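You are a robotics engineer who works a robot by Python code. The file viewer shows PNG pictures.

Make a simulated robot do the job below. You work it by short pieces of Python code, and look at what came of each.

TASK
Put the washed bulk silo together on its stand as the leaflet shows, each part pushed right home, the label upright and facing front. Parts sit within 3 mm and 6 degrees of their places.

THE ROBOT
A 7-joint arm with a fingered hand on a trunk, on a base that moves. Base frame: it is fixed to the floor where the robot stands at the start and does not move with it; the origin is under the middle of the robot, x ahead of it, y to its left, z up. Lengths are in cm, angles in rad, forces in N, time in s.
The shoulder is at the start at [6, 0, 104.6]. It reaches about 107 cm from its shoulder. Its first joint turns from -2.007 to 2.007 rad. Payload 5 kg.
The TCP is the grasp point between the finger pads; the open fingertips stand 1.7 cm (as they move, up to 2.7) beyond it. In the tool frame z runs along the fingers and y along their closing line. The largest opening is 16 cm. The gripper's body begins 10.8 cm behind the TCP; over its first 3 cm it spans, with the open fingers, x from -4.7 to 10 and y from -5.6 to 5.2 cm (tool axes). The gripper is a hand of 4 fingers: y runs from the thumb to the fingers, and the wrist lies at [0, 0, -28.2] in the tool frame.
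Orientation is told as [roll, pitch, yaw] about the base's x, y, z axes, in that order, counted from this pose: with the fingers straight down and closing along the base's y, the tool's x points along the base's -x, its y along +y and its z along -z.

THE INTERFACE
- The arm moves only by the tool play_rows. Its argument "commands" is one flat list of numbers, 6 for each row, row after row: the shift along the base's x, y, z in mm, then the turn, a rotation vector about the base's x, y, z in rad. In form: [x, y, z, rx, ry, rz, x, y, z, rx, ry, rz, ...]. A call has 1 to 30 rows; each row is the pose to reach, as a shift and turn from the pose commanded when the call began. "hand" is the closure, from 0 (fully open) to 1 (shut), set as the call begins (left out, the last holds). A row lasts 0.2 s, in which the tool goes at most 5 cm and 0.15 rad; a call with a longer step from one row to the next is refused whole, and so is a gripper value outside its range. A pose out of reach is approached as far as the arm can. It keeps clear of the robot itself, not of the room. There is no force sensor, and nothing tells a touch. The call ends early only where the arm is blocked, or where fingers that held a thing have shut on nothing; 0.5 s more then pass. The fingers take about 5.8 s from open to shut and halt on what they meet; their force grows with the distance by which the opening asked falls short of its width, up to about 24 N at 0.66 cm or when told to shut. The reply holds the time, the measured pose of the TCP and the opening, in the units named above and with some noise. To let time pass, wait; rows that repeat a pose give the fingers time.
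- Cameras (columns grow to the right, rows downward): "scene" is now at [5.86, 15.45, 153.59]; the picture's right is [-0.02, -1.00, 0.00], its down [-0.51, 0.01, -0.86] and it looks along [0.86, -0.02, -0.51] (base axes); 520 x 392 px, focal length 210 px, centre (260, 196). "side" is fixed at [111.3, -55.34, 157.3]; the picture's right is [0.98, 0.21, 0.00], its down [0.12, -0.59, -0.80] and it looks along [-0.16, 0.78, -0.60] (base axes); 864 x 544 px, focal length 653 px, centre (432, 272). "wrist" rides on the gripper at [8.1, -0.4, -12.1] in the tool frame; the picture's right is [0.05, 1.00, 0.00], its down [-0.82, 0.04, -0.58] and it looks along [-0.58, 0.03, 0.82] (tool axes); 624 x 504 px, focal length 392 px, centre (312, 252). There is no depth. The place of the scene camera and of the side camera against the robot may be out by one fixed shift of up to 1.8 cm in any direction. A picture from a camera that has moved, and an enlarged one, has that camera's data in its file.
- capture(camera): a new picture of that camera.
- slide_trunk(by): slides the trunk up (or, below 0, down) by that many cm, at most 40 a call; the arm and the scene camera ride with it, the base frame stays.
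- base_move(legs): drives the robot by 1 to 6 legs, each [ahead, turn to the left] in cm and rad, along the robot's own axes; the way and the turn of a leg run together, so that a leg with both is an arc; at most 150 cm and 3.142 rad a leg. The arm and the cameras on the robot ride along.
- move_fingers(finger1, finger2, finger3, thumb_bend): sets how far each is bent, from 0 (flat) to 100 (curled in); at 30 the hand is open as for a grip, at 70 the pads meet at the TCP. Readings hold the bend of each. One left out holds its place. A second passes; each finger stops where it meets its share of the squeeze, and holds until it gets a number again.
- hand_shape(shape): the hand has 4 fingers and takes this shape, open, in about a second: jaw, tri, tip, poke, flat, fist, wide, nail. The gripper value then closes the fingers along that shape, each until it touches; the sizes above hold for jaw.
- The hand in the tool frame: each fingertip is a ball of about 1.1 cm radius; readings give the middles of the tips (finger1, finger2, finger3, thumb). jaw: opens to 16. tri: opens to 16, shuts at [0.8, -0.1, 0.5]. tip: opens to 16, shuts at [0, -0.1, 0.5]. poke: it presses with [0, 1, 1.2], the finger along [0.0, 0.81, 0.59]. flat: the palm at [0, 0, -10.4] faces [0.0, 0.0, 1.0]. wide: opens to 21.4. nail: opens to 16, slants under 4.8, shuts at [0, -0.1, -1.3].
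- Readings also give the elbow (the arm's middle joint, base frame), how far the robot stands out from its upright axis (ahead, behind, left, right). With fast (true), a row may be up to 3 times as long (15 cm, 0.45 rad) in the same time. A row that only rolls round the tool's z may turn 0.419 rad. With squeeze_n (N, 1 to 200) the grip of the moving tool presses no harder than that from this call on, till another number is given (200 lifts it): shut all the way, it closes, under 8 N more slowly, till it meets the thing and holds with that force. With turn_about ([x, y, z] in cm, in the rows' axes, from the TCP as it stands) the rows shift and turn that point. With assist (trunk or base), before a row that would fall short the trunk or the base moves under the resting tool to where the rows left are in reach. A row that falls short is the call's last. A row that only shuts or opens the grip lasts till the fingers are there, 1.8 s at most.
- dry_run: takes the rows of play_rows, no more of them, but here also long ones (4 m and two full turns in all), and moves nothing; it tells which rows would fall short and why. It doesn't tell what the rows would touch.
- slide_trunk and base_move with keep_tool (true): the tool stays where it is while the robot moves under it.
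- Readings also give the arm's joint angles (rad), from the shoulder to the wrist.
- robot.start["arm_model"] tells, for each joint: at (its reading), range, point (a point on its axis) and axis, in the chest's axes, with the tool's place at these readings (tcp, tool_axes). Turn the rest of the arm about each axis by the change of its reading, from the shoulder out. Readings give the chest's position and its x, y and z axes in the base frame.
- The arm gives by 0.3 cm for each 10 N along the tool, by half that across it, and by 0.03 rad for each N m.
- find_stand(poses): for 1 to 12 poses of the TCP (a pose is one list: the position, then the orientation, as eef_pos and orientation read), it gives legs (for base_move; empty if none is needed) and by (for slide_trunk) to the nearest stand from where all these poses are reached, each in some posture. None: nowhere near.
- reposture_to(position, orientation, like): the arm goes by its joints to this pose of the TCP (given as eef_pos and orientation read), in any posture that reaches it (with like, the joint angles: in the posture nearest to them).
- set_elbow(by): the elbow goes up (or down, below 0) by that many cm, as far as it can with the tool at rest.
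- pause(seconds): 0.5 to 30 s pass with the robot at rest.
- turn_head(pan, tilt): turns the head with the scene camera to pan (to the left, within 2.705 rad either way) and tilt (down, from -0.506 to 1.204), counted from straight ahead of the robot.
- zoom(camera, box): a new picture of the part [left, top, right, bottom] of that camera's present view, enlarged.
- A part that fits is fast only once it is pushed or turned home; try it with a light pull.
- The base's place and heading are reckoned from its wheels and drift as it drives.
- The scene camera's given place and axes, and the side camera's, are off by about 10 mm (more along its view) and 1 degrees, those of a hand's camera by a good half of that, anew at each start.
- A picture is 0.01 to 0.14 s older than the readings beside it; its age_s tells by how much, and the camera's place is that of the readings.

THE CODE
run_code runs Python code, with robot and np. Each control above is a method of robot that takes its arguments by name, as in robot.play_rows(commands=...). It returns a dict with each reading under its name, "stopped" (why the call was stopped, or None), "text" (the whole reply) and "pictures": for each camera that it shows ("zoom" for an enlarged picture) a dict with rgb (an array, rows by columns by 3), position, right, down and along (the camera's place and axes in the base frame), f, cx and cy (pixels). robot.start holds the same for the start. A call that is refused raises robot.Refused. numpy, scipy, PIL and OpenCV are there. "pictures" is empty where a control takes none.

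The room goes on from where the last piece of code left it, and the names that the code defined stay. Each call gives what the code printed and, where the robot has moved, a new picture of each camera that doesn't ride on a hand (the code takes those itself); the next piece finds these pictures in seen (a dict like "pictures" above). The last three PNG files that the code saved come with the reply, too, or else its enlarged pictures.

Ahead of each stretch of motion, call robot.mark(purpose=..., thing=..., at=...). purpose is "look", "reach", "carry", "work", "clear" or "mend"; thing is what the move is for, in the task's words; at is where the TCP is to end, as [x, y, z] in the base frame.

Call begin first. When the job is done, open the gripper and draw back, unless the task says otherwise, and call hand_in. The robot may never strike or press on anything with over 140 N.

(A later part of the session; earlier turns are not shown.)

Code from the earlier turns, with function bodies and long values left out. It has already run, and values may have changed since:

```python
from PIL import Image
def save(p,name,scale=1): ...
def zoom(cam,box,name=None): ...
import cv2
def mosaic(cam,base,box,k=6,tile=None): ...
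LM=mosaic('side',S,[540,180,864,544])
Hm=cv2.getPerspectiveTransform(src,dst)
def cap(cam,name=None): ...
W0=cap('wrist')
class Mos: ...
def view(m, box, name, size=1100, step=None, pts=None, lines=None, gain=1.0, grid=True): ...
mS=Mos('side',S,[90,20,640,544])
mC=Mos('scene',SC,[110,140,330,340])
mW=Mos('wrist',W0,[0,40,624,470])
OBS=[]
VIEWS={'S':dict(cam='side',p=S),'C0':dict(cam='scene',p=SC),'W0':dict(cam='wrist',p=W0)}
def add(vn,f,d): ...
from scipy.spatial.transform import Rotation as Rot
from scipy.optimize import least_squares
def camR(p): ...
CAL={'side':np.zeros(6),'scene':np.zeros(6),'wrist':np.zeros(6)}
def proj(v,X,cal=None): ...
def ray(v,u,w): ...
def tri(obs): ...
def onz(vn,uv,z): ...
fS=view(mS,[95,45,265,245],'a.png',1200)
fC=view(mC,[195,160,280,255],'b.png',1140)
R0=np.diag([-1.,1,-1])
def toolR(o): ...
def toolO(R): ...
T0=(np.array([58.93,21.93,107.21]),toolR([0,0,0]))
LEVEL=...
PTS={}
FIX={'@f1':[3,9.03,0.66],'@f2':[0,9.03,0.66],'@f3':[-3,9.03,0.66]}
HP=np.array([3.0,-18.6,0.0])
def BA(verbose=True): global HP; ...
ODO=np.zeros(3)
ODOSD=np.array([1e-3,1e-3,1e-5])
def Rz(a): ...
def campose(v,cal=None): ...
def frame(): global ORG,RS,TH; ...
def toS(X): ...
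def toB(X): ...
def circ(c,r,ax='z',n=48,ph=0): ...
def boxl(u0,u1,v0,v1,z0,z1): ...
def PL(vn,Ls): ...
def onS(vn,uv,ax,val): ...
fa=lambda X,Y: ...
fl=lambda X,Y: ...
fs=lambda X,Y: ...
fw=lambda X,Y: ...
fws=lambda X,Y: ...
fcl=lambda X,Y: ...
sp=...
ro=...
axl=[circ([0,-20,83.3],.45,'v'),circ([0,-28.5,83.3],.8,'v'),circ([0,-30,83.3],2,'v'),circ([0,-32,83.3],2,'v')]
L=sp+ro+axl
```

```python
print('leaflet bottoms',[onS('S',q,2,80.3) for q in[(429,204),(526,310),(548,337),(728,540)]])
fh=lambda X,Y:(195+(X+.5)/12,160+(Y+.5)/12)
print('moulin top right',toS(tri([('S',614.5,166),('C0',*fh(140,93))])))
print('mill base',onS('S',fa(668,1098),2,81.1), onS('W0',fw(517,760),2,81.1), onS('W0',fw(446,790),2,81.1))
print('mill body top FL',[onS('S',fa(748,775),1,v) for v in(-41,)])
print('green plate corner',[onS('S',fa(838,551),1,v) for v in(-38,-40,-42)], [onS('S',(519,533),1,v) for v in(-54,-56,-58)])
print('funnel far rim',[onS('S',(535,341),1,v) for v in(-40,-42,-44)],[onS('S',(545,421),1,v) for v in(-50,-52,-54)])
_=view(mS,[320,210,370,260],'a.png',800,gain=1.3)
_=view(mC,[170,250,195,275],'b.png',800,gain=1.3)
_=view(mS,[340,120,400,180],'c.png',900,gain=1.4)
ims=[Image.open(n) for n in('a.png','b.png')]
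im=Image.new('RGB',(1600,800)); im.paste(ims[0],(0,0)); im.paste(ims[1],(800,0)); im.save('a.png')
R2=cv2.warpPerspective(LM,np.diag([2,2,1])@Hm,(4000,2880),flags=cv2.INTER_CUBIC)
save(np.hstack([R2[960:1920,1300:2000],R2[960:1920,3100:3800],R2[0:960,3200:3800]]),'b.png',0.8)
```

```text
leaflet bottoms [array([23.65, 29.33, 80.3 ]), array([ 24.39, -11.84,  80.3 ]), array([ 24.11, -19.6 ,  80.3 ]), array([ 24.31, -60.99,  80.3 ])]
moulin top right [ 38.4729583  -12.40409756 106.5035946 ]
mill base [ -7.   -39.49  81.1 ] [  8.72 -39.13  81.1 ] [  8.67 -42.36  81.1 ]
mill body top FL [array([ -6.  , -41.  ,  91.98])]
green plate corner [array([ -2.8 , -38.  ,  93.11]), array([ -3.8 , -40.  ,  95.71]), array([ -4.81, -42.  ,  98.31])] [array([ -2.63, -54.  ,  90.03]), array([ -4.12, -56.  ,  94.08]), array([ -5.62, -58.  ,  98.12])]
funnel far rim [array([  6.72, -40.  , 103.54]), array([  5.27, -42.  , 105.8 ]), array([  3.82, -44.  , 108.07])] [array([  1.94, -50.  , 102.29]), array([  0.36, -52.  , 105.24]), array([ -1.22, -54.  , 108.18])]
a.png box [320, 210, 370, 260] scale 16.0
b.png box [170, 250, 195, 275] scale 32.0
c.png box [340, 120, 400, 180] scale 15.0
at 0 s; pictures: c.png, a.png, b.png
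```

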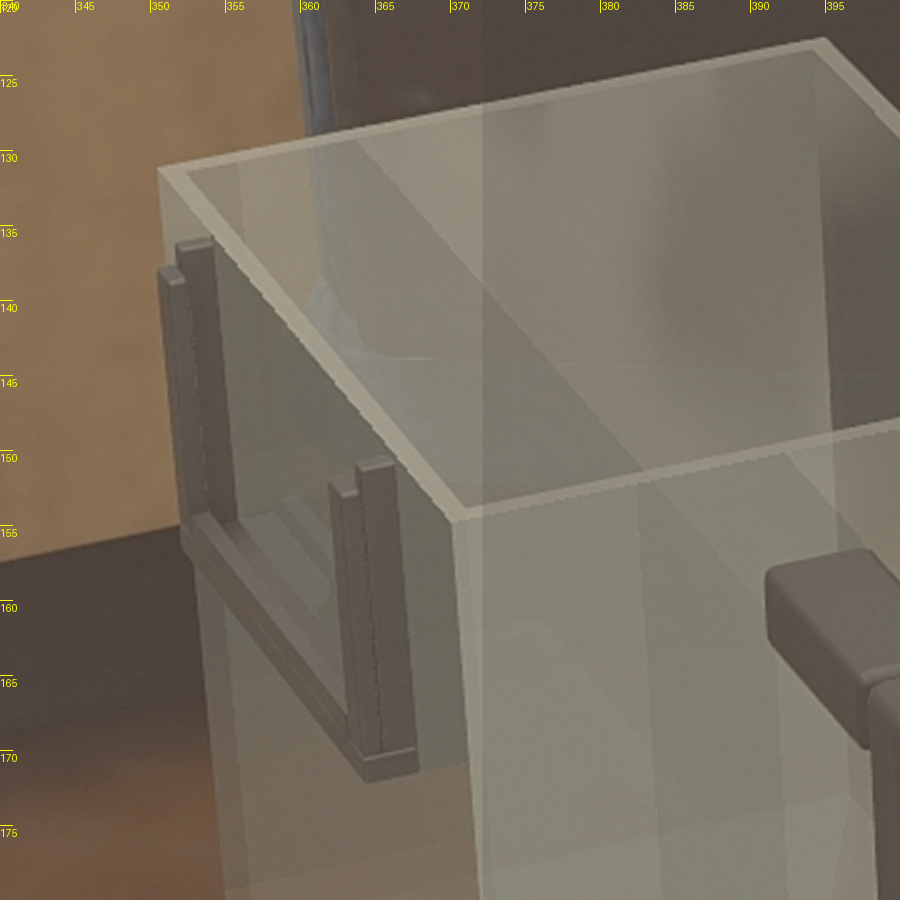

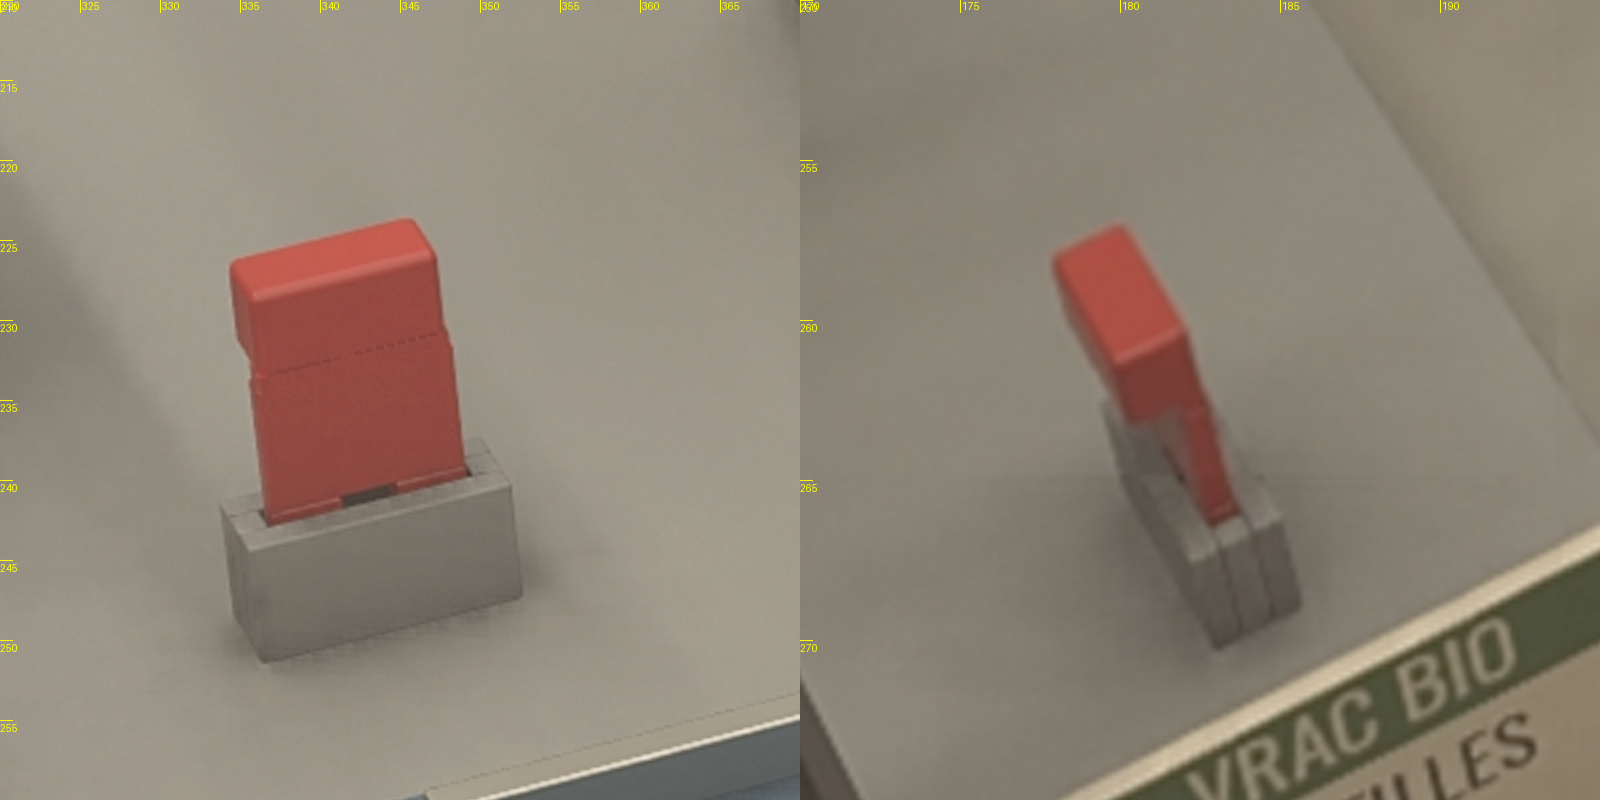

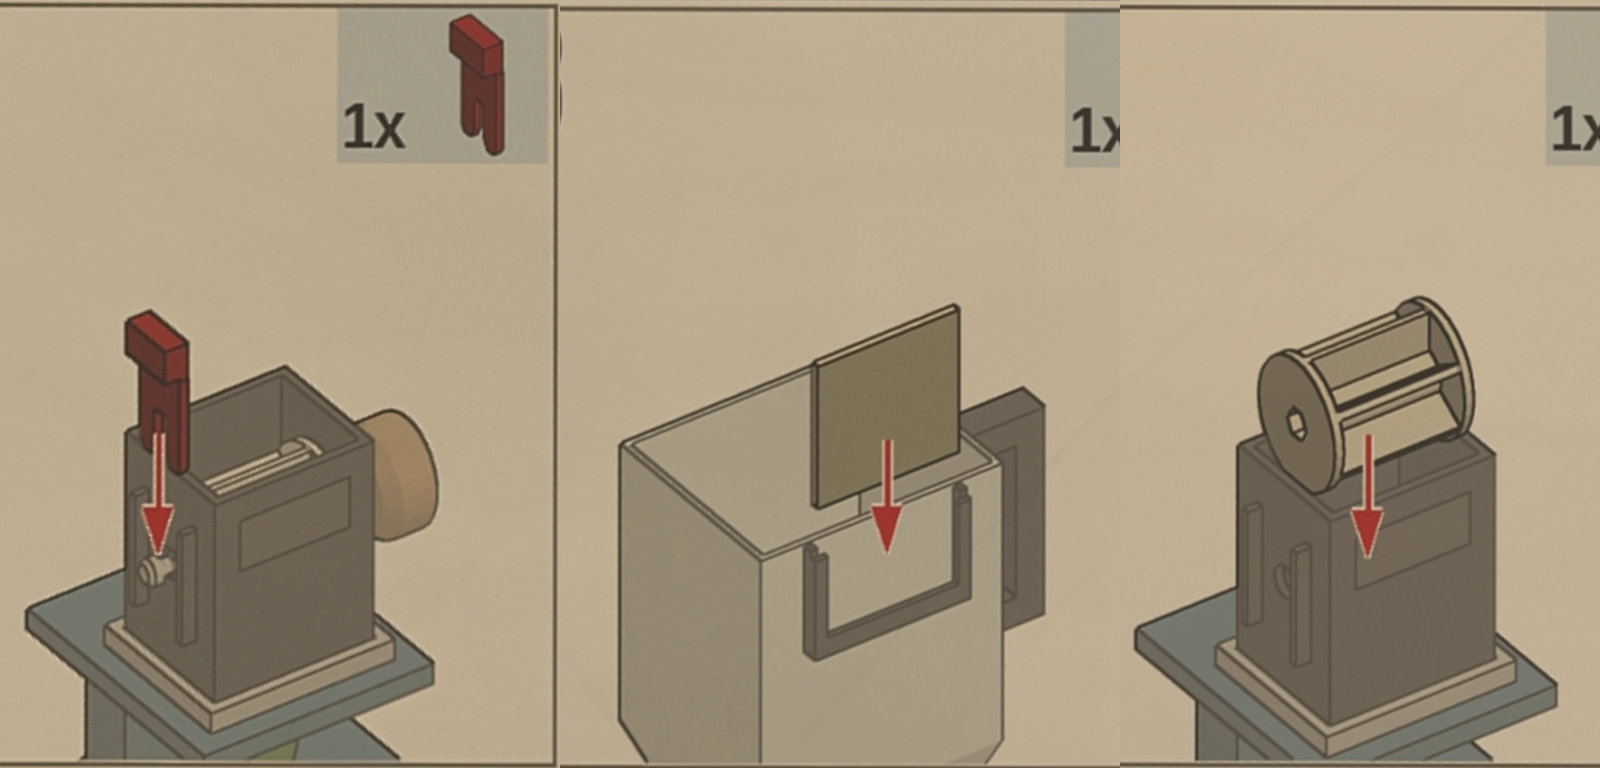

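```python
Rt0=np.array(robot.start['arm_model']['tool_axes']).T
U_,_,V_=np.linalg.svd(Rt0); Rt0=U_@V_
WC_R=Rt0.T@camR(W0); WC_t=Rt0.T@(W0['position']-T0[0])
def toolpose(p=None):
    p=p or cap('wrist'); R=camR(p)@WC_R.T; return p['position']-R@WC_t,R
def brief(r):
    print({k:r[k] for k in('stopped','clock','eef_pos','orientation','opening','bend','fingertips','joint angles','elbow','robot x, y, heading','chest position') if k in r})
poses=[list(toB(p))+[0,0,TH-np.pi/2] for p in([-8.3,-32,86.5],[11,-26.5,83.5],[13.5,29,95],[13.5,29,118],[0,0,120],[0,-16,94],[-6.5,30,87])]
print(robot.find_stand(poses=[[float(x) for x in p] for p in poses])['text'])
robot.mark(purpose='reach',thing='spout',at=toB([-8.28,-32.07,86.7]).round(1).tolist())
r=robot.base_move(legs=[[22,0],[10,0.635]]); print(r['text'])
P,Rr=toolpose(); print(P,toolO(Rr),toS(P))
```

```text
legs: [[0.0, 0.38], [40.39, 0.0], [0.0, -0.38]]
by: 10.0
clock: 3.5
eef_pos: [65.93, 55.26, 107.32]
orientation: [-0.001, -0.001, 0.625]
opening: 15.99
shape: jaw
bend: [30.0, 30.0, 30.0, 30.0]
fingertips: [[3.01, 9.01, 0.63], [0.0, 9.08, 0.61], [-2.98, 8.99, 0.59], [0.02, -9.22, 0.47]]
joint angles: [-0.251, 0.384, 0.194, 1.386, -0.571, 1.651, -1.62]
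elbow: [46.5, 20.74, 138.73]
trunk travel left (down, up): [-65.5, 33.5]
robot x, y, heading: [31.28, 3.12, 0.622]
stands out: [64.0, 30.2, 34.5, 34.5]
chest position: [30.91, 2.9, 104.69]
chest axes: [[0.8108, 0.5853, 0.0001], [-0.5853, 0.8108, 0.0001], [0.0, -0.0002, 1.0]]
head pan, tilt: [-0.019, 0.538]
[ 65.87483894  55.12588452 107.29761882] [-0.00071032 -0.0011731   0.62676856] [  1.12763152  29.47801979 107.29761882]
at 3 s; pictures: scene, side
```

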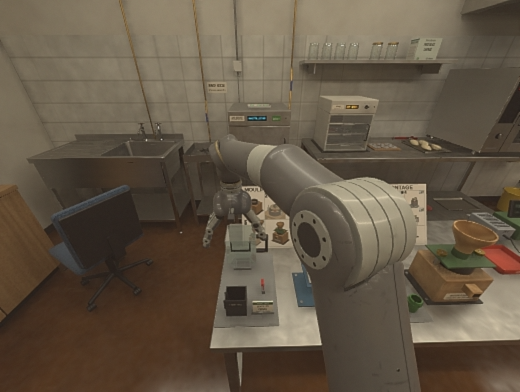

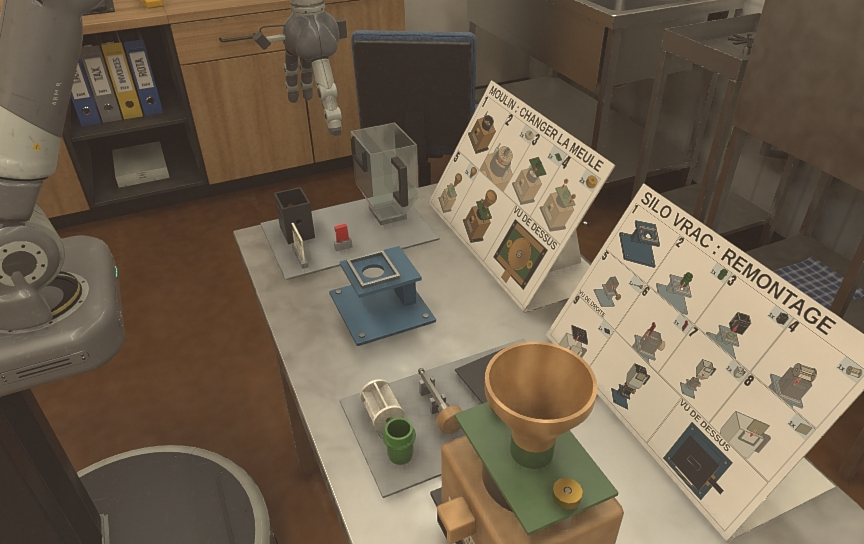

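```python
import time
MOS={'S':mS,'C0':mC,'W0':mW}
def snap(vn,cam,box=None,k=None):
    p=cap(cam); T=toolpose(p if cam=='wrist' else None)
    VIEWS[vn]=dict(cam=cam,p=p,T=T)
    H,W=p['rgb'].shape[:2]
    box=box or [0,0,W,H]
    MOS[vn]=Mos(cam,p,box,k or (3 if cam=='wrist' else 6)); return MOS[vn]
t=time.time()
m=snap('W1','wrist'); print(time.time()-t, VIEWS['W1']['T'][0],toolO(VIEWS['W1']['T'][1]))
fW=view(m,[0,0,624,504],'a.png',1560,step=50,gain=1.2)
m=snap('S1','side',[250,0,370,140]); fS=view(m,[250,0,370,140],'b.png',980)
m=snap('C1','scene',[195,170,285,330]); fC=view(m,[195,170,285,330],'c.png',1440,gain=1.2)
print({k:v for k,v in VIEWS['S1']['p'].items() if k!='rgb'})
print({k:v for k,v in VIEWS['C1']['p'].items() if k!='rgb'})
```

```text
8.001973390579224 [ 65.87483894  55.12588452 107.29761882] [-0.00071032 -0.0011731   0.62676856]
a.png box [0, 0, 624, 504] scale 2.5
b.png box [250, 0, 370, 140] scale 7.0
c.png box [195, 170, 285, 330] scale 9.0
{'position': array([111.31, -55.33, 157.3 ]), 'right': array([0.9786, 0.206 , 0.    ]), 'down': array([ 0.1239, -0.5884, -0.799 ]), 'along': array([-0.1646,  0.7819, -0.6013]), 'f': 652.8, 'cx': 432.0, 'cy': 272.0, 'age_s': 0.074, 'r': {'stopped': None, 'taken': ''}}
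{'position': array([ 26.69,  18.87, 153.59]), 'right': array([ 0.5695, -0.822 , -0.0001]), 'down': array([-0.4214, -0.2918, -0.8587]), 'along': array([ 0.7058,  0.489 , -0.5126]), 'f': 210.1, 'cx': 260.0, 'cy': 196.0, 'age_s': 0.096, 'r': {'stopped': None, 'taken': ''}}
at 3 s; pictures: a.png, b.png, c.png
```

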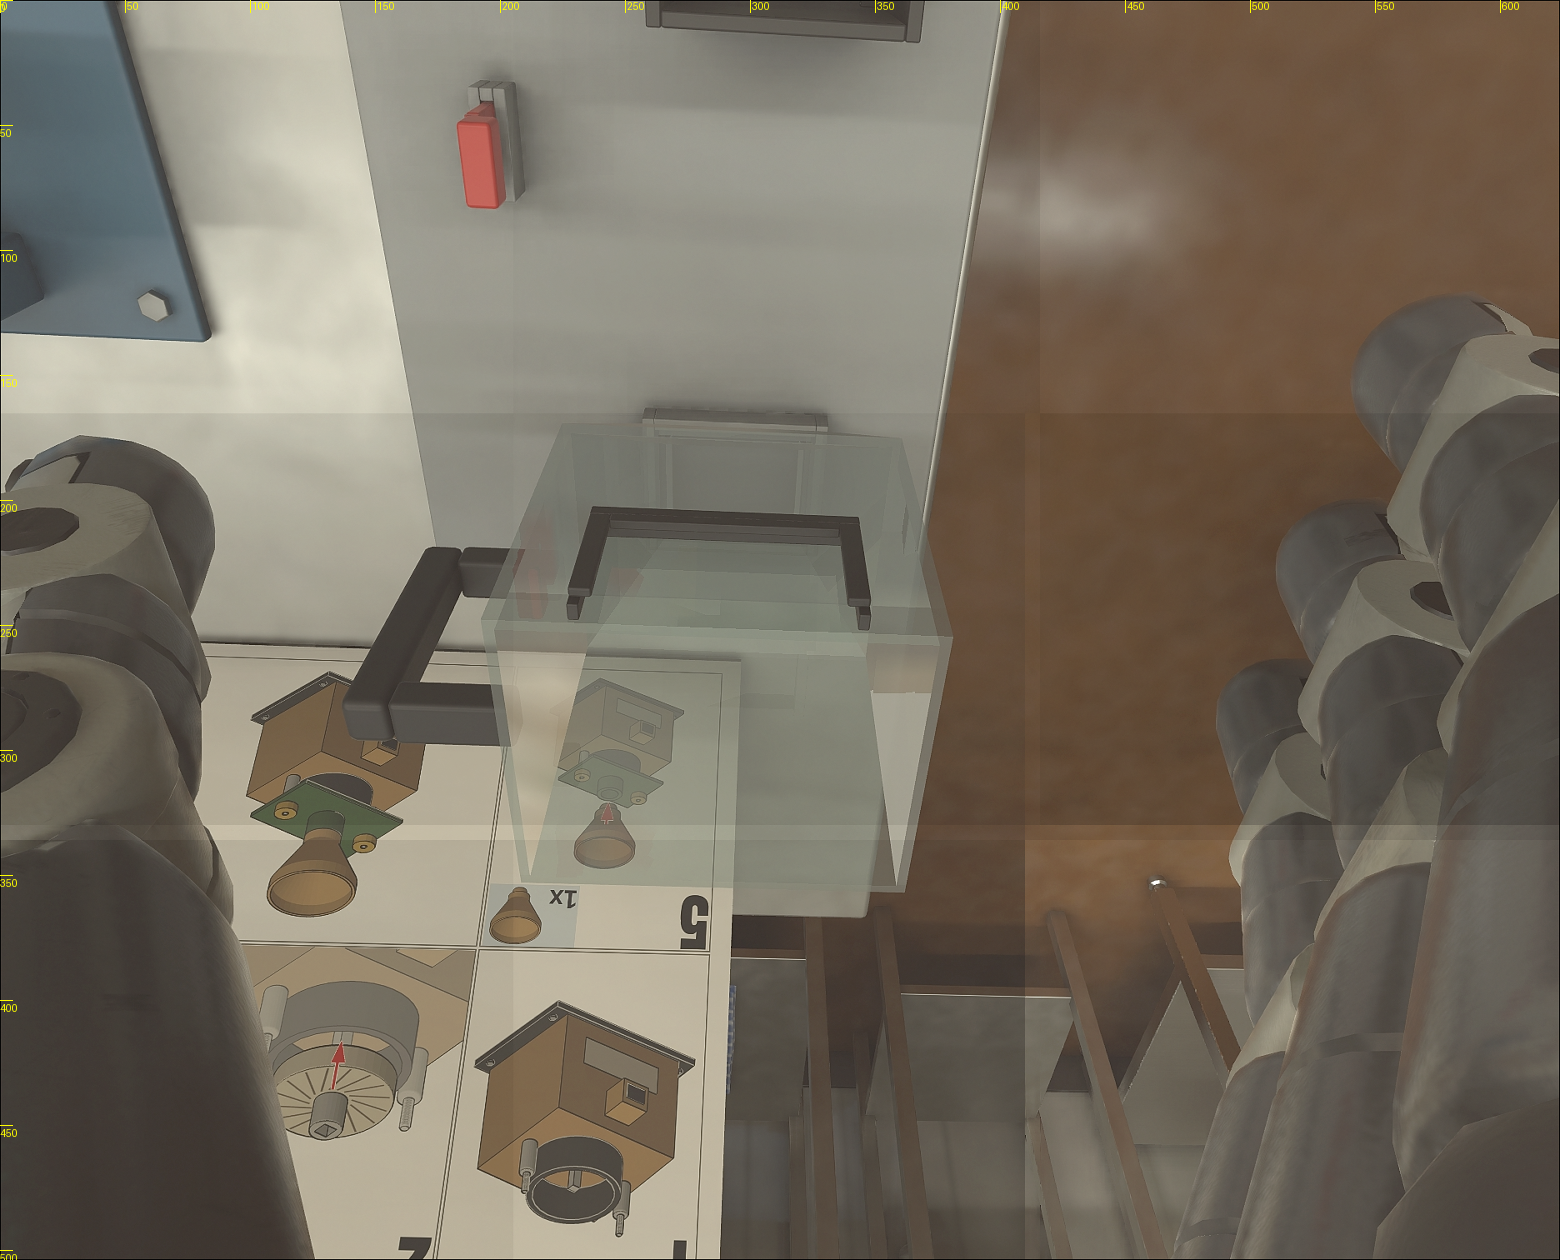

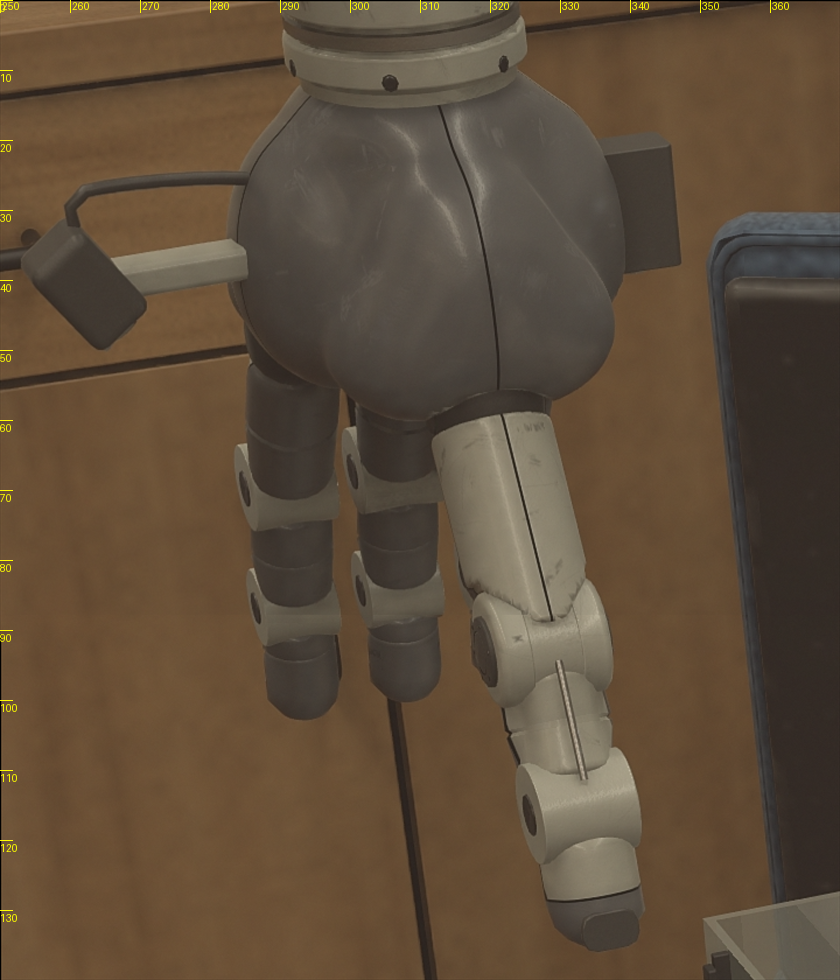

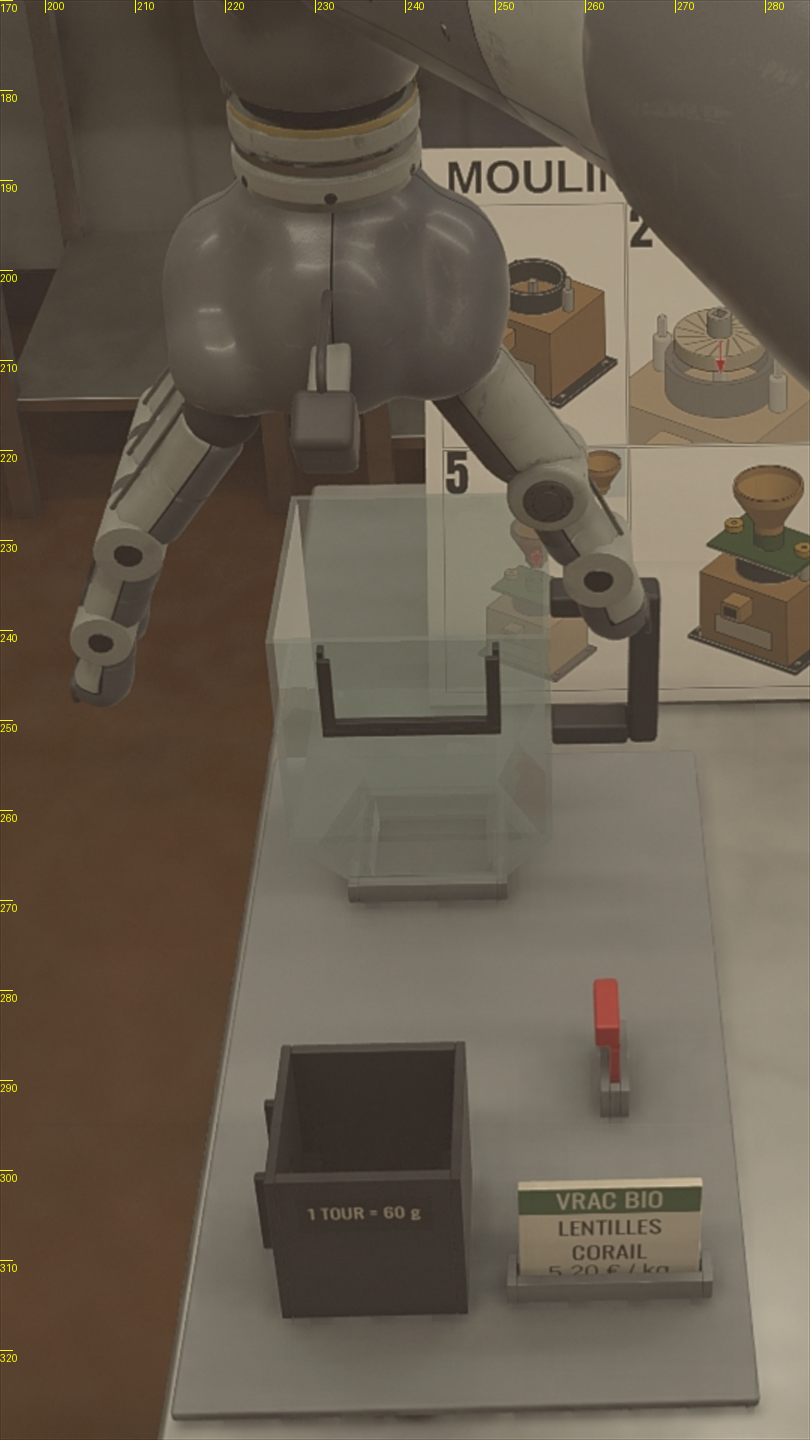

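```python
add('W1',fW,dict(bBL=(152,306),clT=(480,165),hBR=(646,26),hBL=(921,42),hoFR=(481,617),hoFL=(953,636),hoBR=(522,884),hoBL=(905,892),hsFRb=(646,407),
   mg5=(722,674),mgA=(330,672),mgB=(559,1001)))
add('S1',fS,{'@s0':(292,68),'@s-60':(390,83),'@s-120':(503,64),'@f1':(303,684),'@f2':(405,666)})
add('C1',fC,{'@s60':(244,182),'@s0':(331,199),'@s-60':(413,169),'hFL':(265,1181),'hFR':(472,1178),'hBR':(465,1042),'hBL':(282,1045),'hFRb':(468,1313),'lbR':(701,1180),'lbL':(518,1183),'clT':(606,1003),'ltFR':(760,1399),'ltBR':(695,751),'lhFRb':(712,1297),'chFRb':(629,1116),'hsFRb':(507,898),'hoFL':(265,644),'hoBL':(291,496)})
fz=lambda X,Y:(340+(X+.5)/15,120+(Y+.5)/15)
VIEWS['C1']['sd']=[.3,.3,.05,.01,.01,.01]; VIEWS['C0']['sd']=[.3,.3,.05,.01,.01,.01]
ODOSD[:]=[1,1,0.03]
LEVEL[0].append('bBL'); LEVEL.append(['hoFL','hoFR','hoBR','hoBL'])
BA()
for n in ['hFL','hBR','hoFL','hoBR','spT','roL','clT','tFL']: print(n,toS(PTS[n]).round(2))
```

```text
S rms 0.18 [] [0.]
C0 rms 0.07 [('hFR', [0.2, -0.2])] [ 0.3475  0.1881 -0.0274 -0.0006 -0.0021  0.0001]
W0 rms 0.24 [] [-0.0044  0.0014  0.0088  0.0001  0.      0.    ]
W1 rms 0.20 [] [ 0.005   0.002  -0.0088 -0.     -0.0001 -0.    ]
S1 rms 0.15 [] [0.]
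C1 rms 0.17 [('hFR', [-0.9, 0.0])] [-0.1259 -0.4291  0.0271  0.0028 -0.001   0.0004]
side [ 0.0235  1.0592 -0.4675  0.0023 -0.0048  0.0076] sd [0.653  0.3505 0.9921 0.0012 0.0039 0.0039]
scene [ 0.6017  0.2005  0.1166  0.014  -0.003   0.0021] sd [0.3918 0.1909 0.5896 0.0068 0.0078 0.007 ]
wrist [ 0.0241  0.4501  0.5107 -0.0094  0.014   0.0012] sd [0.081  0.0771 0.1225 0.0018 0.0036 0.0045]
HP [  2.98716305 -18.46759478  -0.13125543] ODO [-0.53183428  0.36249198 -0.01089691] ORG [82.27  30.476  0.   ] 36.19 fFL [77.07 31.77 89.74] sd [0.186 0.216 0.185]
hFL [-9.41 33.52 89.31]
hBR [-3.72 26.4  89.32]
hoFL [ 8.46 34.82 98.95]
hoBR [18.5  22.91 98.97]
spT [ -8.26 -32.08  86.47]
roL [ -8.01 -21.3   83.28]
clT [ 0.5  20.8  86.01]
tFL [-4.45  5.16 88.95]
at 3 s; pictures: none, as the robot has not moved
```

```python
OBS[:]=[o for o in OBS if not(o[0]=='C1' and o[1]=='hFR')]
for vn in('W0','W1'): VIEWS[vn]['sd']=[.05,.05,.05,.003,.003,.003]
BA()
def SR(yaw,roll=0,pitch=0):
    # tool rotation from stand-frame angles (deg): yaw about z, then lean about U (roll) and V (pitch)
    return RS@Rot.from_euler('xy',[roll,pitch],degrees=True).as_matrix()@Rz(np.radians(yaw))@R0
def here(pr=True):
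    P,R=toolpose(); Q=RS.T@R@R0.T; e=Rot.from_matrix(Q).as_euler('zxy',degrees=True)
    if pr: print('TCP(stand)',toS(P).round(3),'yaw,roll,pitch',e.round(2))
    return toS(P),e
def plan(wps,v=22,acc=45,w=0.65,blend=4,start=None):
    # wps: list of (stand pos, R or None[, speed]); returns rows
    P0,Rc=start or toolpose()
    Ps=[P0];Rs=[Rc];vs=[]
    for q in wps: Ps.append(toB(q[0])); Rs.append(Rs[-1] if q[1] is None else q[1]); vs.append(q[2] if len(q)>2 else v)
    X=np.array([np.r_[P-P0,Rot.from_matrix(R@Rc.T).as_rotvec()*(v/w)] for P,R in zip(Ps,Rs)])
    nrm=lambda d:np.maximum(np.linalg.norm(d[...,:3],axis=-1),np.linalg.norm(d[...,3:],axis=-1))
    pts=[X[0]];vv=[vs[0]]
    def line(a,b,s):
        n=max(2,int(nrm(b-a)/0.02))
        for t in np.linspace(0,1,n+1)[1:]: pts.append(a+(b-a)*t); vv.append(s)
    for i in range(1,len(X)):
        if i<len(X)-1:
            l0=nrm(X[i]-X[i-1]);l1=nrm(X[i+1]-X[i]); b=min(blend,l0*.45,l1*.45)
            A=X[i]+(X[i-1]-X[i])*b/l0;B=X[i]+(X[i+1]-X[i])*b/l1
            line(pts[-1],A,vs[i-1])
            for t in np.linspace(0,1,60)[1:]: pts.append((1-t)**2*A+2*t*(1-t)*X[i]+t*t*B); vv.append(max(vs[i-1],vs[i]))
        else: line(pts[-1],X[i],vs[i-1])
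    pts=np.array(pts);vv=np.array(vv,float);ds=nrm(np.diff(pts,axis=0)); vv[0]=vv[-1]=0
    for i in range(1,len(vv)): vv[i]=min(vv[i],np.sqrt(vv[i-1]**2+2*acc*ds[i-1]))
    for i in range(len(vv)-2,-1,-1): vv[i]=min(vv[i],np.sqrt(vv[i+1]**2+2*acc*ds[i]))
    t=np.r_[0,np.cumsum(ds/np.maximum((vv[1:]+vv[:-1])/2,1e-6))]
    n=max(1,int(np.ceil(t[-1]/0.2))); tt=np.linspace(0,t[-1],n+1)[1:]
    rows=np.stack([np.interp(tt,t,pts[:,j]) for j in range(6)],1)
    rows[:,:3]*=10; rows[:,3:]/=(v/w)
    return rows
LAST={}
def go(wps,hand=None,sq=None,dry=False,**kw):
    rows=plan(wps,**kw); assert len(rows)<=30,len(rows)
    c=[round(float(x),5) for x in rows.ravel()]
    if dry: print(len(rows),robot.dry_run(commands=c)['text']); return
    a={}
    if hand is not None: a['hand']=float(hand)
    if sq is not None: a['squeeze_n']=sq
    r=robot.play_rows(commands=c,**a); LAST['r']=r; print(len(rows),'rows'); brief(r); here(); return r
def grip(hand,n=1,sq=None):
    a={} if sq is None else dict(squeeze_n=sq)
    r=robot.play_rows(commands=[0.]*(6*n),hand=float(hand),**a); LAST['r']=r; brief(r); here(); return r
def mark(purpose,thing,at): robot.mark(purpose=purpose,thing=thing,at=[round(float(x),1) for x in toB(at)])
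op=lambda w:1-w/16
here(); sp=toS(PTS['spT']); print(sp)
wp=[([sp[0],sp[1],99],SR(-37)),([sp[0],sp[1],92.5],None)]
go(wp,dry=True)
```

```text
S rms 0.17 [] [0.]
C0 rms 0.07 [] [ 0.3045  0.205  -0.0236 -0.0006 -0.0024 -0.0001]
W0 rms 0.22 [] [-0.0155 -0.0072  0.0349  0.0007 -0.0001  0.0003]
W1 rms 0.19 [] [ 0.0117  0.0185 -0.0344  0.0002 -0.0003  0.0001]
S1 rms 0.15 [] [0.]
C1 rms 0.06 [] [-0.0919 -0.4228  0.0232  0.0027 -0.0008  0.0008]
side [ 0.0199  1.0642 -0.4904  0.0023 -0.0047  0.0076] sd [0.6636 0.3646 1.0294 0.0012 0.0041 0.0041]
scene [ 0.6369  0.205   0.0807  0.0141 -0.0034  0.0019] sd [0.3998 0.1936 0.6058 0.0069 0.0079 0.007 ]
wrist [ 0.0533  0.4484  0.5102 -0.0092  0.013   0.0008] sd [0.0902 0.0906 0.1297 0.0029 0.0042 0.0049]
HP [  2.98855655 -18.46988406  -0.13145408] ODO [-0.53664845  0.37355079 -0.01121639] ORG [82.277 30.473  0.   ] 36.19 fFL [77.08 31.77 89.74] sd [0.193 0.228 0.194]
TCP(stand) [  1.317  29.582 107.298] yaw,roll,pitch [-0.27 -0.04 -0.07]
[ -8.26550059 -32.10255084  86.47725487]
19 every row is in reach
fingertips at the last pose, as now bent (base frame): [[91.7, 8.8, 91.8], [94.7, 8.8, 91.8], [97.7, 8.7, 91.8], [94.4, -9.4, 92.0]]
at 3 s; pictures: scene, side
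```

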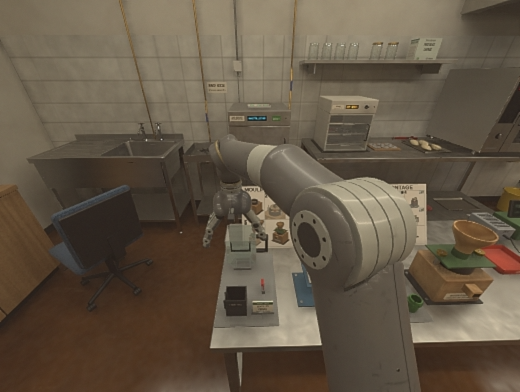

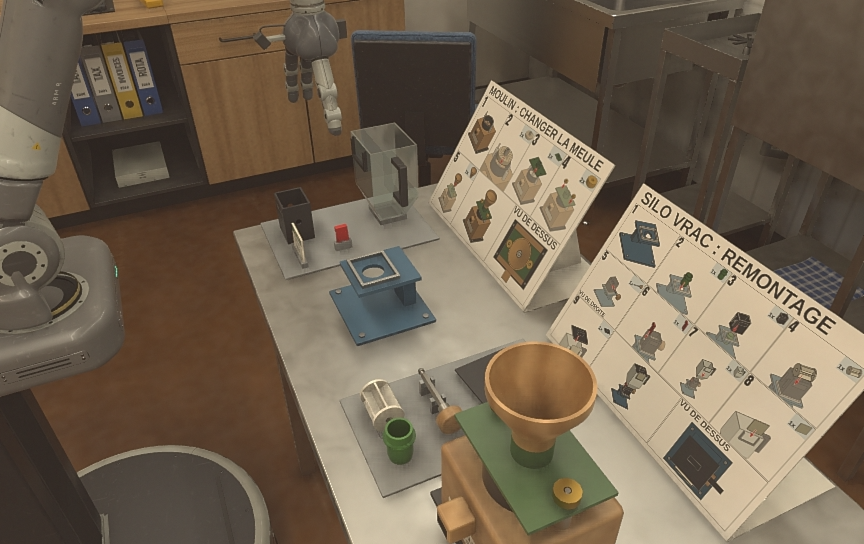

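```python
mark('reach','spout',[sp[0],sp[1],86.6])
r=robot.hand_shape(shape='tip'); brief(r)
r=go(wp,hand=op(5.6))
m=snap('W2','wrist'); fW=view(m,[0,0,624,504],'a.png',1560,step=50,gain=1.2)
m=snap('S2','side',[300,200,500,480]); fS=view(m,[300,200,500,480],'b.png',1400)
```

```text
{'stopped': None, 'clock': 4.4, 'eef_pos': [65.94, 55.26, 107.3], 'orientation': [0.001, -0.001, 0.625], 'opening': 15.99, 'bend': [4.0, 30.0, 4.0, 27.0], 'fingertips': [[3.06, 12.26, -1.24], [0.0, 9.08, 0.61], [-2.89, 12.21, -1.14], [-0.05, -9.33, 0.39]], 'joint angles': [-0.251, 0.382, 0.195, 1.388, -0.569, 1.649, -1.62], 'elbow': [46.5, 20.74, 138.73], 'robot x, y, heading': [31.27, 3.12, 0.622], 'chest position': [30.91, 2.92, 104.69]}
19 rows
{'stopped': None, 'clock': 8.5, 'eef_pos': [94.63, -0.39, 92.29], 'orientation': [0.0, -0.001, -0.017], 'opening': 5.66, 'bend': [1.0, 56.0, 2.0, 56.0], 'fingertips': [[2.98, 12.53, -1.47], [0.01, 3.78, 0.57], [-2.96, 12.49, -1.48], [0.0, -3.96, 0.45]], 'joint angles': [0.585, 0.532, -0.216, 1.55, -0.227, 1.264, -2.112], 'elbow': [58.71, 6.51, 136.24], 'robot x, y, heading': [31.27, 3.12, 0.622], 'chest position': [30.92, 2.91, 104.69]}
TCP(stand) [ -8.518 -32.188  92.576] yaw,roll,pitch [-36.98   0.04  -0.  ]
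a.png box [0, 0, 624, 504] scale 2.5
b.png box [300, 200, 500, 480] scale 5.0
at 9 s; pictures: scene, side, a.png, b.png
```

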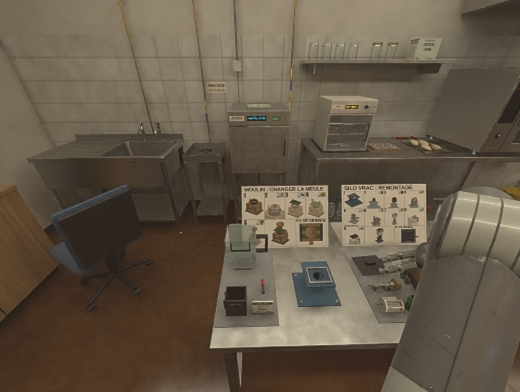

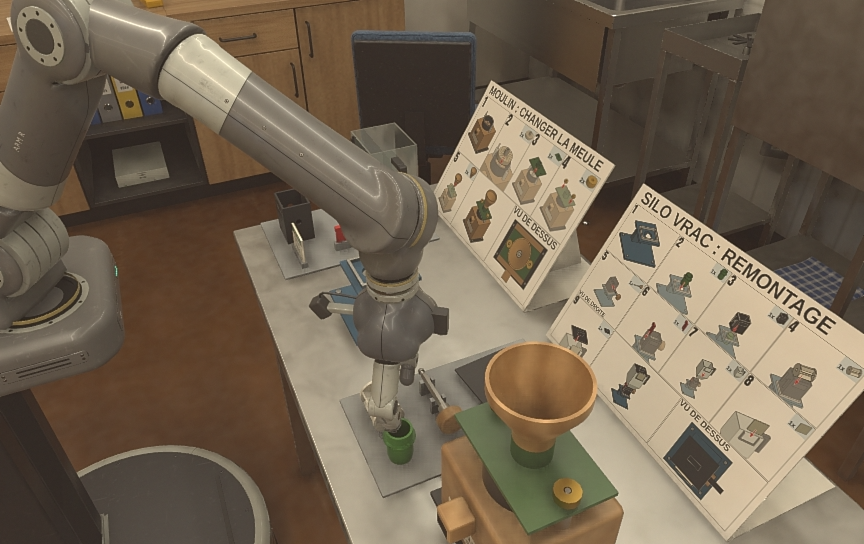

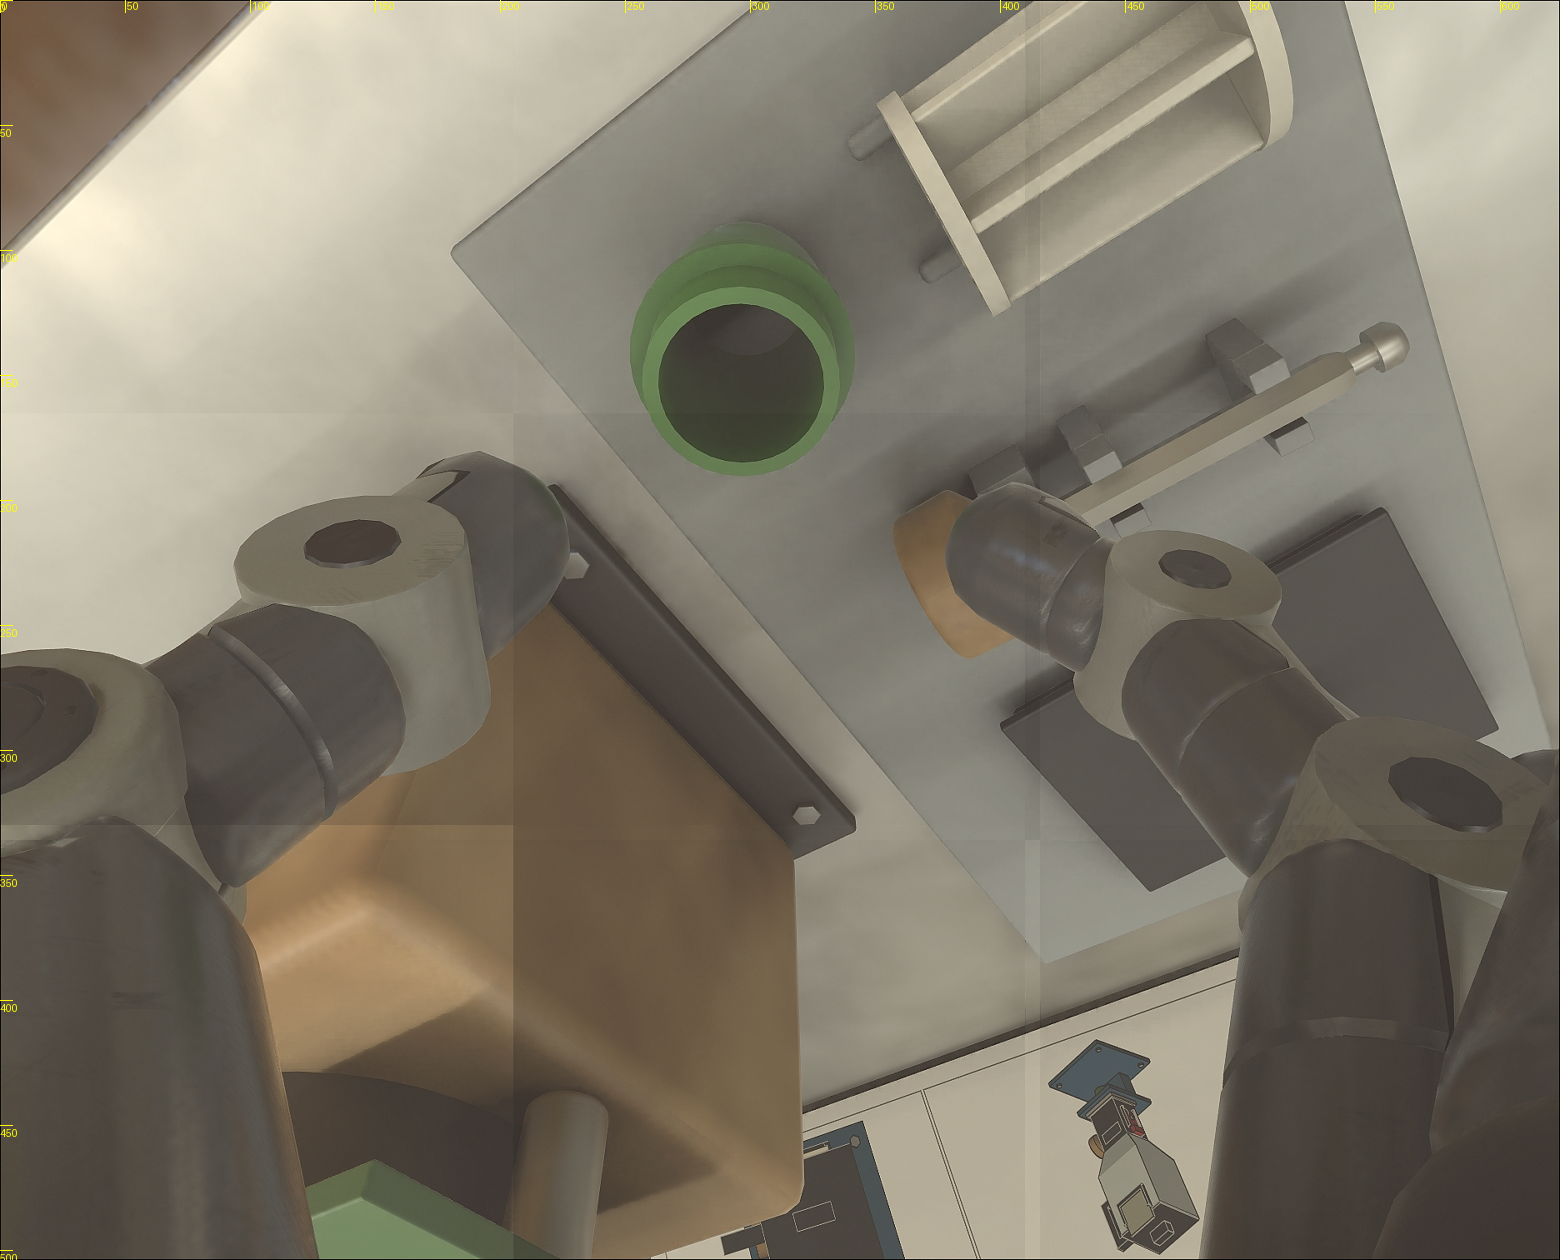

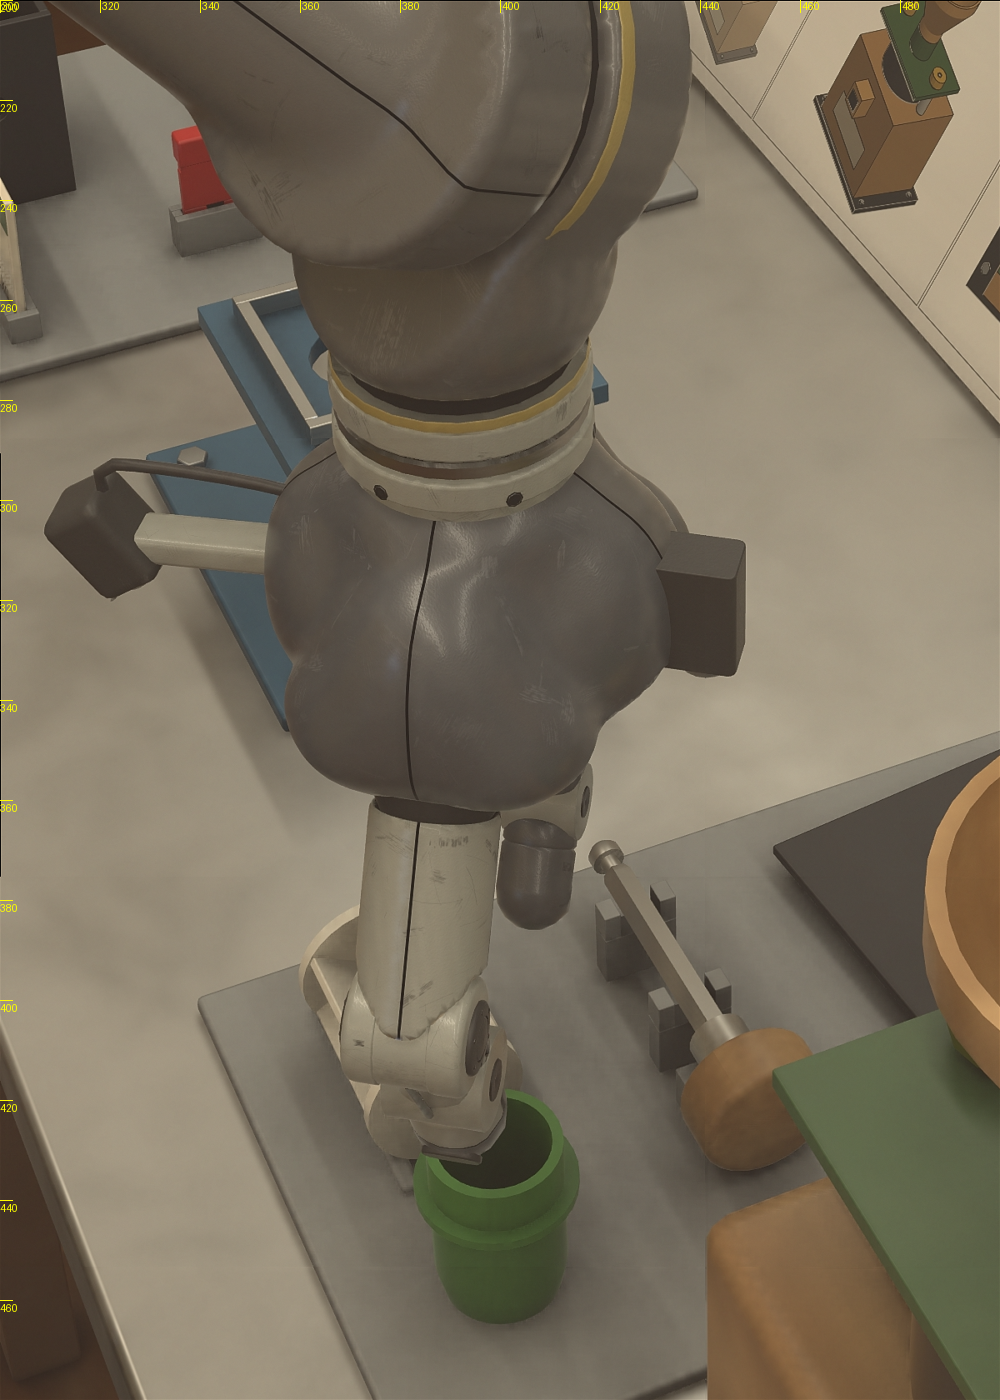

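```python
def chk(vn,f,d):
    for k,(X,Y) in d.items():
        if k in PTS and k[0]!='#': print(k,(proj(VIEWS[vn],PTS[k])[0]-f(X,Y)).round(2),end='; ')
    print()
d=dict(rtFR=(449,253),ax1F=(1269,377),ax1B=(1293,443),ax2F=(1104,468),lidFL=(1385,513),lidFR=(1000,727),lidBR=(1150,892),lidBL=(1499,729),mb1=(806,816))
chk('W2',fW,d); add('W2',fW,d)
# centre of the spout's top: mean of the rim points projected on its plane
rim=[(642,382),(840,380),(741,286),(742,476)]
q=np.array([onz('W2',fW(*x),86.48) for x in rim]); print(toS(q).round(2))
c=np.r_[(q[2,0]+q[3,0])/2,(q[0,1]+q[1,1])/2,86.48]; uv=proj(VIEWS['W2'],c)[0]; OBS.append(('W2','spT',*uv)); print(uv*2.5)
add('S2',fS,{'@s-60':(380,492),'@s-120':(514,499)})
VIEWS['W2']['sd']=[.05,.05,.05,.003,.003,.003]
BA(); here()
for n in ['hFL','hBR','hoFL','hoBR','spT','roL','clT','tFL','rtFR','ltFR']: print(n,toS(PTS[n]).round(2))
```

```text
rtFR [9.28 7.52]; ax1F [9.1  6.36]; ax1B [8.65 4.99]; ax2F [8.46 5.63]; lidFL [7.35 4.87]; lidFR [6.7  4.83]; lidBR [3.94 3.3 ]; lidBL [4.18 4.46]; mb1 [6.54 2.88]; 
[[-10.   -33.85  86.48]
 [ -7.92 -30.7   86.48]
 [-10.42 -31.25  86.48]
 [ -7.31 -33.41  86.48]]
[741.43718616 387.07686352]
S rms 0.20 [] [0.]
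C0 rms 0.07 [] [ 0.2987  0.2038 -0.0209 -0.0011 -0.0023 -0.0007]
W0 rms 0.21 [] [-0.0199 -0.0197  0.0374 -0.0001 -0.0007  0.0008]
W1 rms 0.19 [] [ 0.0214  0.0185 -0.0495  0.0007 -0.0005 -0.0005]
S1 rms 0.18 [] [0.]
C1 rms 0.06 [] [-0.1052 -0.3985  0.0209  0.0029 -0.0003 -0.0008]
W2 rms 0.14 [] [-0.0034  0.0189  0.0101  0.0004  0.0011 -0.0003]
S2 rms 0.03 [] [0.]
side [-0.8231  1.3675 -1.1159  0.0025  0.001   0.0135] sd [0.1053 0.1282 0.2082 0.0011 0.0014 0.0011]
scene [ 0.2948  0.1312 -0.291   0.0131  0.0019  0.0053] sd [0.2783 0.1665 0.2308 0.0068 0.0068 0.0067]
wrist [ 0.1523  0.4474  0.4216 -0.0073  0.0084  0.0069] sd [0.0699 0.0793 0.0736 0.0026 0.0024 0.0022]
HP [  3.00251293 -18.53371621  -0.12092432] ODO [-0.86599873  0.36621244 -0.01255883] ORG [82.09  30.224  0.   ] 35.71 fFL [76.88 31.57 89.63] sd [0.064 0.069 0.079]
TCP(stand) [ -7.952 -32.165  92.576] yaw,roll,pitch [-36.5    0.04  -0.  ]
hFL [-9.46 33.69 89.21]
hBR [-3.75 26.53 89.21]
hoFL [ 8.51 35.   98.87]
hoBR [18.59 23.04 98.89]
spT [ -8.31 -32.25  86.36]
roL [ -8.08 -21.39  83.18]
clT [ 0.5  20.9  85.89]
tFL [-4.46  5.18 88.83]
rtFR [-12.98 -37.47  80.62]
ltFR [-12.97  15.5   80.63]
at 9 s; pictures: none, as the robot has not moved
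```

```python
def ball(vn,c,r):
    t,R=campose(VIEWS[vn]); d=c-t; L=np.linalg.norm(d); d/=L
    a=np.cross(d,[0.3,0.2,1]);a/=np.linalg.norm(a);b=np.cross(d,a); th=np.linspace(0,2*np.pi,49)[:,None]
    return proj(VIEWS[vn],c+r/np.sqrt(1-(r/L)**2)*(np.cos(th)*a+np.sin(th)*b))
def tips(vn,rr=(1.0,1.15)):
    P,R=VIEWS[vn]['T']; ft=LAST['r']['fingertips']
    return [ball(vn,P+R@np.array(ft[1]),rr[0]),ball(vn,P+R@np.array(ft[3]),rr[1])]
def spout(c):
    c=np.array(c); z=lambda d:c-[0,0,d]
    return [circ(z(0),1.89),circ(z(0),1.6),circ(z(1.37),2.3),circ(z(1.67),2.3),circ(z(5.75),1.6)]
sp=toS(PTS['spT'])
_=view(MOS['W2'],[150,70,470,290],'a.png',1280,lines=tips('W2')+PL('W2',spout(sp)),gain=1.2)
r=go([([sp[0],sp[1],86.47],SR(-37))],v=12)
m=snap('W3','wrist',[150,100,470,330]); _=view(m,[150,100,470,330],'b.png',1280,lines=tips('W3')+PL('W3',spout(sp)),gain=1.2)
```

```text
a.png box [150, 70, 470, 290] scale 4.0
4 rows
{'stopped': None, 'clock': 9.9, 'eef_pos': [94.37, -0.66, 86.17], 'orientation': [0.001, 0.0, -0.025], 'opening': 5.66, 'bend': [1.0, 56.0, 2.0, 56.0], 'fingertips': [[2.98, 12.53, -1.47], [0.01, 3.78, 0.57], [-2.96, 12.49, -1.48], [0.0, -3.96, 0.45]], 'joint angles': [0.599, 0.6, -0.199, 1.609, -0.161, 1.107, -2.066], 'elbow': [60.91, 6.19, 134.12], 'robot x, y, heading': [31.27, 3.12, 0.622], 'chest position': [30.92, 2.91, 104.69]}
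TCP(stand) [ -8.093 -32.299  86.484] yaw,roll,pitch [-37.21  -0.    -0.05]
b.png box [150, 100, 470, 330] scale 4.0
at 10 s; pictures: scene, side, a.png, b.png
```

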